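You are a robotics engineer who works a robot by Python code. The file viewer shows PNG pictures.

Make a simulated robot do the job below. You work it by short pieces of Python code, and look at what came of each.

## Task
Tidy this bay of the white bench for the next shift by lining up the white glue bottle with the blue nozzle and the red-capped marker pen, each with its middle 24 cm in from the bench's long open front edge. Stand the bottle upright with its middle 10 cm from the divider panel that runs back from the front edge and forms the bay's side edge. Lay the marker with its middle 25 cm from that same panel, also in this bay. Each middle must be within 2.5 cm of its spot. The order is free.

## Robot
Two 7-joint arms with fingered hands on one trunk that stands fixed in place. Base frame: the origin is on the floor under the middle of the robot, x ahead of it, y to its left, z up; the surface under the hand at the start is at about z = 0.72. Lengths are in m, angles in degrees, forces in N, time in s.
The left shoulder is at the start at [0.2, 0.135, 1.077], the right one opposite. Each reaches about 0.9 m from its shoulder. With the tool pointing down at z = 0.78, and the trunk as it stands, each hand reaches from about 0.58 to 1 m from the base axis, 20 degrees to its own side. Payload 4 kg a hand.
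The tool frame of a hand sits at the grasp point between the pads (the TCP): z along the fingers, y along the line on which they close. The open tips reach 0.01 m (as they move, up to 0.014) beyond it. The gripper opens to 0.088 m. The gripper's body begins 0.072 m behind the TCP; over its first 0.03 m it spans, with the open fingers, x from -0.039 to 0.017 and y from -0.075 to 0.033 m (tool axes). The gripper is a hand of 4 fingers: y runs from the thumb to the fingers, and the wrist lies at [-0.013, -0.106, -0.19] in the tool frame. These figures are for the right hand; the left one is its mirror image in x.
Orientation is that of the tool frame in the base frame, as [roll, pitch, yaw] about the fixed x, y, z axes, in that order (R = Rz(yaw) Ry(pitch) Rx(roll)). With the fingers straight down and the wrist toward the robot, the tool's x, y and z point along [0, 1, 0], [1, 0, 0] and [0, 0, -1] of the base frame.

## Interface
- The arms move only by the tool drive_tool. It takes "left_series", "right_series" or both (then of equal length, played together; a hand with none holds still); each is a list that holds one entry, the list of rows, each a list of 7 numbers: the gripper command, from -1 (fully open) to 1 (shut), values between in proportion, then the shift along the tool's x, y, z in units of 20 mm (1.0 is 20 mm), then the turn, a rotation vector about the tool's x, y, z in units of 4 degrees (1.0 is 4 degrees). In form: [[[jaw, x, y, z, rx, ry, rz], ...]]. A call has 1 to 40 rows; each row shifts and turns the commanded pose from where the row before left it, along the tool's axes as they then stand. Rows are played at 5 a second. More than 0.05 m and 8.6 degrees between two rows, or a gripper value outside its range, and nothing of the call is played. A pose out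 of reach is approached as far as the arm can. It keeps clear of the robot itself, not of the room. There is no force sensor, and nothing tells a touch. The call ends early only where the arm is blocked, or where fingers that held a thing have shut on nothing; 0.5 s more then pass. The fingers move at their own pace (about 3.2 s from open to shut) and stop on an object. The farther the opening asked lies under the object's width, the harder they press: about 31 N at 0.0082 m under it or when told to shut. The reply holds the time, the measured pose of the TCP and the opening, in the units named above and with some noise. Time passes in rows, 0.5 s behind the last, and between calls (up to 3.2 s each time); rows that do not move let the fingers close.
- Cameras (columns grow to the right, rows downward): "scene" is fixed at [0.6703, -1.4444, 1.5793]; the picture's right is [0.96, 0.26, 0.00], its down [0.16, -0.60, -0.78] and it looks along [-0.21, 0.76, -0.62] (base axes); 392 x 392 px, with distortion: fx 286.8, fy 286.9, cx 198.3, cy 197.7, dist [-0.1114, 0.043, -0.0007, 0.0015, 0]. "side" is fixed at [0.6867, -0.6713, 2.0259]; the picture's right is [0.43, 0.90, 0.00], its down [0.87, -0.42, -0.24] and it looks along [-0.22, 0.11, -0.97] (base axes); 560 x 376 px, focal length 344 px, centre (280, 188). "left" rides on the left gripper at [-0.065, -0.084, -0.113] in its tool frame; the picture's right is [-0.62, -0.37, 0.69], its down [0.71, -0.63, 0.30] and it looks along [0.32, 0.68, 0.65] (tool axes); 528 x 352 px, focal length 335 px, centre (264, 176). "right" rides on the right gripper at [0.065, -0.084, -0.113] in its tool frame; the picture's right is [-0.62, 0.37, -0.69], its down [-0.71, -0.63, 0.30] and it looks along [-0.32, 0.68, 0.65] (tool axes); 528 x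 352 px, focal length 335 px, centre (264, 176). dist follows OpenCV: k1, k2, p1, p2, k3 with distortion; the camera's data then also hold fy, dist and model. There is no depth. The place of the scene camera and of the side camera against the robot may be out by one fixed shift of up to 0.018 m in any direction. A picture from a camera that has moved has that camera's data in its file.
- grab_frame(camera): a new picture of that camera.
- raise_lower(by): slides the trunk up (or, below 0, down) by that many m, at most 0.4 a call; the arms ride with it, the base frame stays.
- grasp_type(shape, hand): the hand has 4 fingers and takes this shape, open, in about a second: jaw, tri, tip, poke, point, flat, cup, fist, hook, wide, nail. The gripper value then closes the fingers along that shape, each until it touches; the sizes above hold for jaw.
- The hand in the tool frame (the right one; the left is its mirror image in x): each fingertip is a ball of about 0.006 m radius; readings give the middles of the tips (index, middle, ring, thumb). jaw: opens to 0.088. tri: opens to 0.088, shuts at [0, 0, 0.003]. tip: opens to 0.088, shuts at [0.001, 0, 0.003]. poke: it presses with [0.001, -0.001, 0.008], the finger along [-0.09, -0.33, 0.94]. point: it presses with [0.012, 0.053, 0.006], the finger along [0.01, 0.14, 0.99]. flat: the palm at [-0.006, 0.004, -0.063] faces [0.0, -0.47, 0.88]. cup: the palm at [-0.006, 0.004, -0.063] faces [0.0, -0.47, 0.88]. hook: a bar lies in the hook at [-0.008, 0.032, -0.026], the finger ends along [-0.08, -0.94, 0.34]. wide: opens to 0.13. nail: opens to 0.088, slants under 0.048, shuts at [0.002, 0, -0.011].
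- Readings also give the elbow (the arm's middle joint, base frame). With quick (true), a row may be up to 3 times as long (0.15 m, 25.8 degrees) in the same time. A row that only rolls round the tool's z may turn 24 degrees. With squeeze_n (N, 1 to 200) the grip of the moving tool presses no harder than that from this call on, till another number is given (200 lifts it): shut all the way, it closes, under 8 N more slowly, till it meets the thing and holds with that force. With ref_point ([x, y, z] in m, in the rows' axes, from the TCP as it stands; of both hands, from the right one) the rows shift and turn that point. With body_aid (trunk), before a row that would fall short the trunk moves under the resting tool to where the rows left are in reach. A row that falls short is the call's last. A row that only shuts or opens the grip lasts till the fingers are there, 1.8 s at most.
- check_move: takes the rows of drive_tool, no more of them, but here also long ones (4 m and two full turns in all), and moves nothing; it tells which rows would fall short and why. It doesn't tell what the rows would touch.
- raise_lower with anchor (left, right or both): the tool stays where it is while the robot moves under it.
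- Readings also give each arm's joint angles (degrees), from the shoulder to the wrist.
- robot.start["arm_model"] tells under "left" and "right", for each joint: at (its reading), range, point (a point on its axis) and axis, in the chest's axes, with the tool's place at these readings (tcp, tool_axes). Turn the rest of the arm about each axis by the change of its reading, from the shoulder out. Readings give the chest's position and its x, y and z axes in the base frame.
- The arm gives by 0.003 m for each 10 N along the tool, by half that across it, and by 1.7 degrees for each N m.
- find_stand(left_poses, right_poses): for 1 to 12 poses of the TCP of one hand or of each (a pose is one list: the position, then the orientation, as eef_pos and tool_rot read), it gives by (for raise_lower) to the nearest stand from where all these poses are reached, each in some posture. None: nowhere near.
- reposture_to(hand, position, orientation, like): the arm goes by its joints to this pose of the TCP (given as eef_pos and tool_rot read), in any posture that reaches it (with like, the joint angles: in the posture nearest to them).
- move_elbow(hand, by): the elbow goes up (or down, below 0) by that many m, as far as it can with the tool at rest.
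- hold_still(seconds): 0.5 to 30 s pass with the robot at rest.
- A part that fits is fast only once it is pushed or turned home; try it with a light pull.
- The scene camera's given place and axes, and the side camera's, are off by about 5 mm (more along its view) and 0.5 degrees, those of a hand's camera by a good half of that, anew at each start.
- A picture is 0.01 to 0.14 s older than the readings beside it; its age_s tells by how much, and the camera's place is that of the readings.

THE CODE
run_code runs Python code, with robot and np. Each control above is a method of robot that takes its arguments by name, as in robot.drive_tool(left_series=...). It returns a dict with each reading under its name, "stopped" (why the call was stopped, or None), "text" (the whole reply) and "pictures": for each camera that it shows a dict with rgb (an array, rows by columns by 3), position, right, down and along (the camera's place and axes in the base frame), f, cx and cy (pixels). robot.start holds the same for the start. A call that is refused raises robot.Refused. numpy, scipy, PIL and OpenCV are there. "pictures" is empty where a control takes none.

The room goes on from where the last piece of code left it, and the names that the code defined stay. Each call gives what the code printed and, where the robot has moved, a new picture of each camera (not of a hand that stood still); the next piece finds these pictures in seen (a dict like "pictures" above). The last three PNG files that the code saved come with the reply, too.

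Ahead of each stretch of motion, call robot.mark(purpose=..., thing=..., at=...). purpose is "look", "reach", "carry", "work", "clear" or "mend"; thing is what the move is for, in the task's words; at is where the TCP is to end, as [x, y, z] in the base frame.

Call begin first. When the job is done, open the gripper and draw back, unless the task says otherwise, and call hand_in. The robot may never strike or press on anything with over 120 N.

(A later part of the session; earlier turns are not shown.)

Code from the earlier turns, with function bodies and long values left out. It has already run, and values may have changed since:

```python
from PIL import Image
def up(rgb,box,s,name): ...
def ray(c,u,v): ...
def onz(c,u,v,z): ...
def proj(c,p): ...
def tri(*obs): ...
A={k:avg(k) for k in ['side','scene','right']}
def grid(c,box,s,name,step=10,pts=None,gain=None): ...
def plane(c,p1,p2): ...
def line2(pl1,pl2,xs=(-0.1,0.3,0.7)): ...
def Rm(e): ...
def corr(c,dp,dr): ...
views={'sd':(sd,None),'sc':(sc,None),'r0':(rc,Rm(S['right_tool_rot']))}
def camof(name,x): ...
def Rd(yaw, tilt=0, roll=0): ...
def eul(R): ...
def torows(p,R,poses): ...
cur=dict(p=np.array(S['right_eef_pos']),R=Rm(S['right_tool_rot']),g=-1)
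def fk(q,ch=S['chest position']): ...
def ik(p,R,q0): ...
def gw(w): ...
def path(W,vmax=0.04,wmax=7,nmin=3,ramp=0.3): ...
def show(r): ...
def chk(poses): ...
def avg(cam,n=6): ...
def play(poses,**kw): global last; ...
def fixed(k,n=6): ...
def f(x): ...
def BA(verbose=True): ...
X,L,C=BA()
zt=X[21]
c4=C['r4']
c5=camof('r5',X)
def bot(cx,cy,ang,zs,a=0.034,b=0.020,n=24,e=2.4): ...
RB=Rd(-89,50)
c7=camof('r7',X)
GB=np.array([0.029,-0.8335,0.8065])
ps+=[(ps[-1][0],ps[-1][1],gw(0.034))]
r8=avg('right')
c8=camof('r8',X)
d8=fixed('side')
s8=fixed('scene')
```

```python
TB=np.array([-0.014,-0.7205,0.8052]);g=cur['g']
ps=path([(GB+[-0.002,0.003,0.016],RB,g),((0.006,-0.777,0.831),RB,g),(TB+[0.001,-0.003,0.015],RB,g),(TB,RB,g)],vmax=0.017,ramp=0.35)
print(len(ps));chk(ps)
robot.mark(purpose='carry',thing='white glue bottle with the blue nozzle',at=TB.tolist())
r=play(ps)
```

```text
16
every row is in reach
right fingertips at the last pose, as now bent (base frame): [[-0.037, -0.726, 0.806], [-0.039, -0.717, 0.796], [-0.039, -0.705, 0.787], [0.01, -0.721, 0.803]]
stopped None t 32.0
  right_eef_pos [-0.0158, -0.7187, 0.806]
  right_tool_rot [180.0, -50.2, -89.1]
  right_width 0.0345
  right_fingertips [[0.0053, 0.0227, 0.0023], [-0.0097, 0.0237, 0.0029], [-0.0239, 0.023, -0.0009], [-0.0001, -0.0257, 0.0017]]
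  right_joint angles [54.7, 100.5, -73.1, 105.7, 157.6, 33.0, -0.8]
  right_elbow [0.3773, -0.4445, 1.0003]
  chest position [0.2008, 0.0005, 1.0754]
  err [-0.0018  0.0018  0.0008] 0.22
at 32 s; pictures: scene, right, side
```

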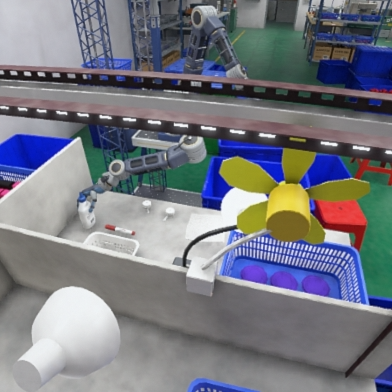

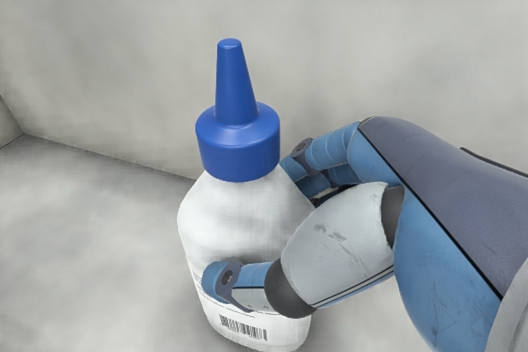

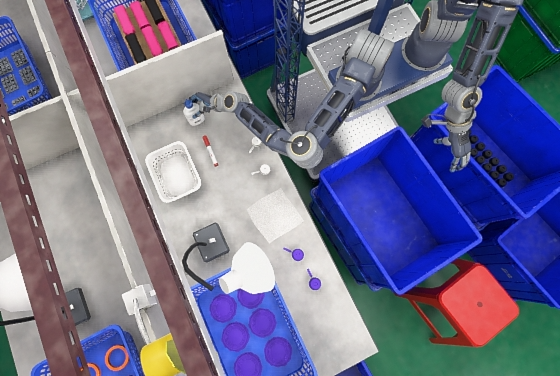

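```python
print('bin rim',tri((C['sd'],320,172),(C['sc'],201.5,196)))
p0=TB-[0,0,0.0008];E=np.array([0.0,-0.61,0.95])
ps0=[(p0,RB,gw(0.036)),(p0,RB,gw(0.062))]
sv=dict(cur);cur.update(p=p0,g=gw(0.062))
ps1=path([(p0-RB[:,2]*0.075,RB,gw(0.075)),(E,Rd(-85,42),-1)],vmax=0.028)
cur.update(sv)
t=robot.check_move(right_series=[torows(cur['p'],cur['R'],ps0+ps1)])['text'];print(t)
if t.startswith('every row'):
    robot.mark(purpose='clear',thing='white glue bottle with the blue nozzle',at=E.tolist())
    r=play(ps0+ps1)
```

```text
bin rim (array([ 0.3933, -0.3574,  0.681 ]), [0.0, 0.0])
every row is in reach
right fingertips at the last pose, as now bent (base frame): [[-0.023, -0.617, 0.95], [-0.025, -0.606, 0.94], [-0.025, -0.593, 0.933], [0.024, -0.608, 0.948]]
stopped None t 35.7
  right_eef_pos [0.0009, -0.6091, 0.9523]
  right_tool_rot [-179.8, -42.1, -85.1]
  right_width 0.0813
  right_fingertips [[0.0051, 0.0496, 0.002], [-0.0093, 0.0496, 0.0032], [-0.0233, 0.0497, 0.0005], [-0.0003, -0.0504, 0.0007]]
  right_joint angles [48.3, 83.0, -87.6, 132.0, 134.3, 52.2, -10.1]
  right_elbow [0.4087, -0.4275, 1.1187]
  chest position [0.2009, 0.0006, 1.0753]
  err [0.0009 0.0009 0.0023] 0.18
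at 36 s; pictures: scene, right, side
```

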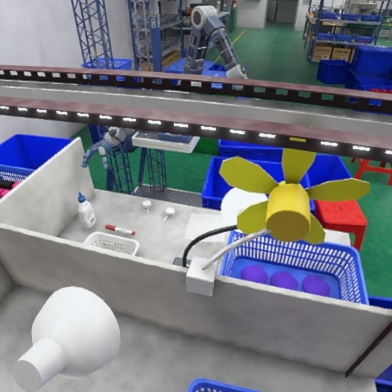

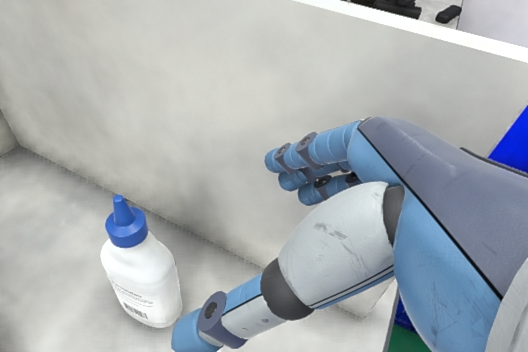

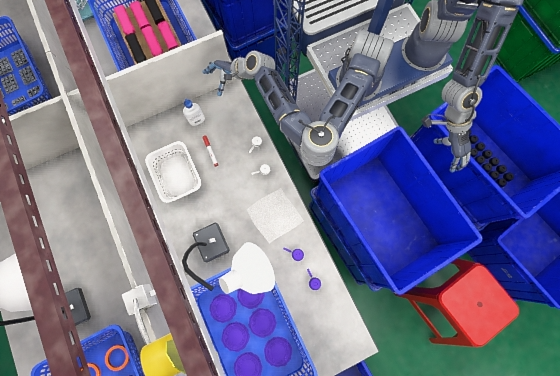

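```python
r9=avg('right');views['r9']=(r9,cur['R']);c9=camof('r9',X)
d9=fixed('side');s9=fixed('scene')
def blue(c,box):
    im=c['rgb'][box[1]:box[3],box[0]:box[2]];m=(im[...,2]-im[...,0])>50;v,u=np.nonzero(m);return u.mean()+box[0],v.mean()+box[1]
cap=tri((c9,*blue(c9,(95,185,160,255))),(d9,*blue(d9,(178,94,198,114))),(s9,*blue(s9,(74,188,92,208))));print(cap)
dv=np.mean([onz(c9,u,v,zt)[0] for u,v in [(20,146),(200,236),(360,318)]]);eg=np.mean([onz(c9,u,v,zt)[1] for u,v in [(394,285),(378,350)]]);print('div/edge by hand cam',dv,eg)
print('bottle from panel, edge',cap[0][0]-X[-2],X[-1]-cap[0][1])
a=onz(d9,204,135,0.729);b=onz(d9,216,165.7,0.729);m=(a+b)/2;print('marker',m,m[0]-X[-2],X[-1]-m[1],np.linalg.norm(a-b))
grid(d9,(130,60,300,210),6,'a.png',pts=[a,b,(X[-2]+.25,X[-1]-.24,.729),(X[-2]+.10,X[-1]-.24,.865)])
df=np.abs(d9['rgb']-A['side']['rgb']).mean(2);Image.fromarray(np.clip(df*5,0,255).astype(np.uint8)).resize((1120,752)).save('b.png')
```

```text
(array([-0.0123, -0.7219,  0.8675]), [0.0018, 0.0012, 0.0014])
div/edge by hand cam -0.1098655019741945 -0.4917805507331282
bottle from panel, edge 0.1017424572819448 0.2384028369329021
marker [ 0.13315838 -0.72292436  0.729     ] 0.24720084058943476 0.2394271925788447 0.1407664306615099
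at 42 s; pictures: a.png, b.png
```

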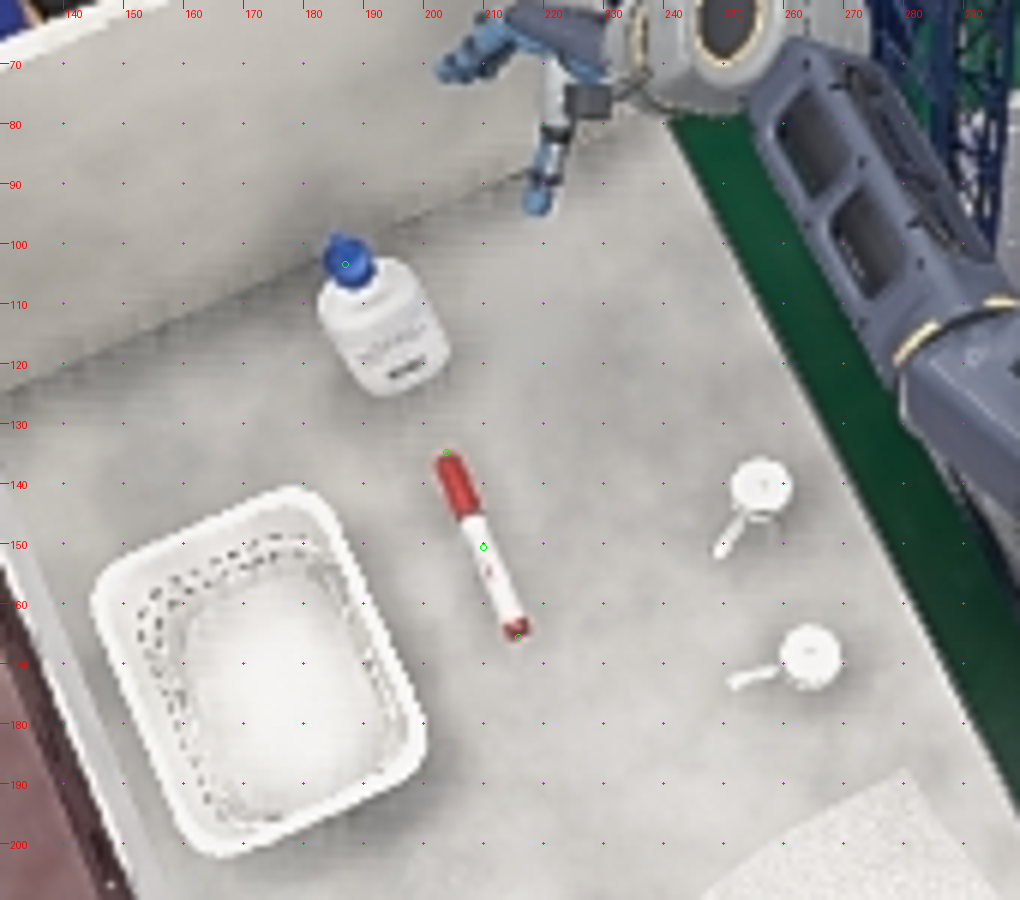

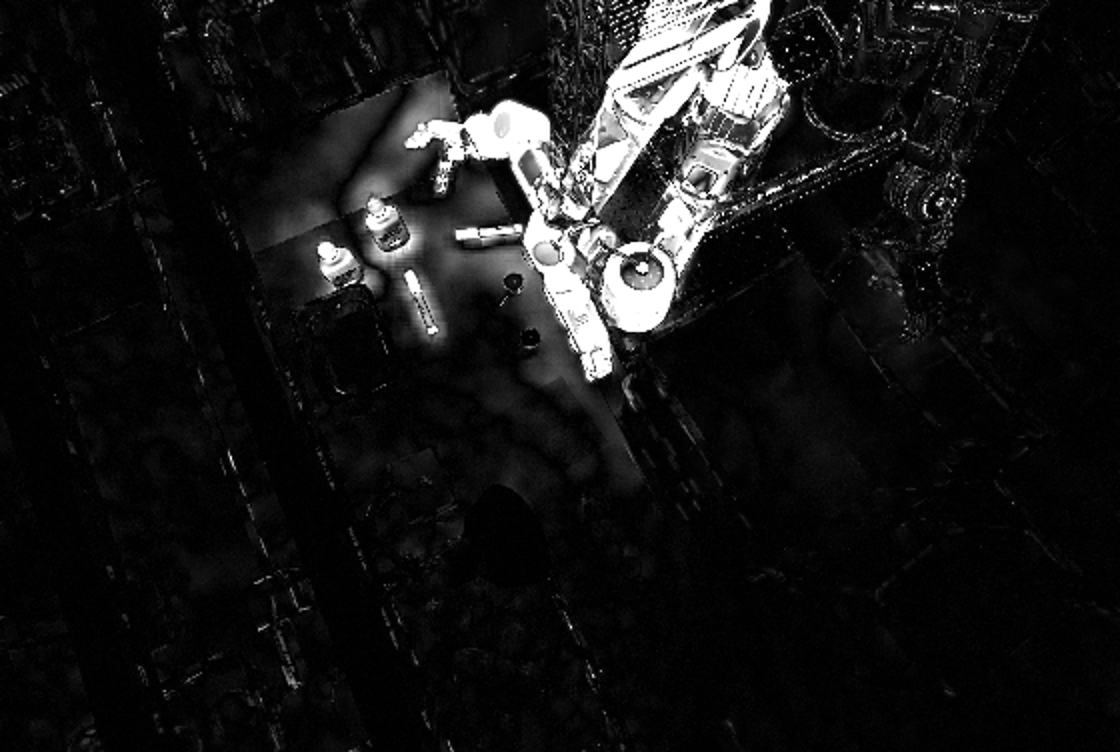

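Request:
hand_in()

```text
Handed in.
```

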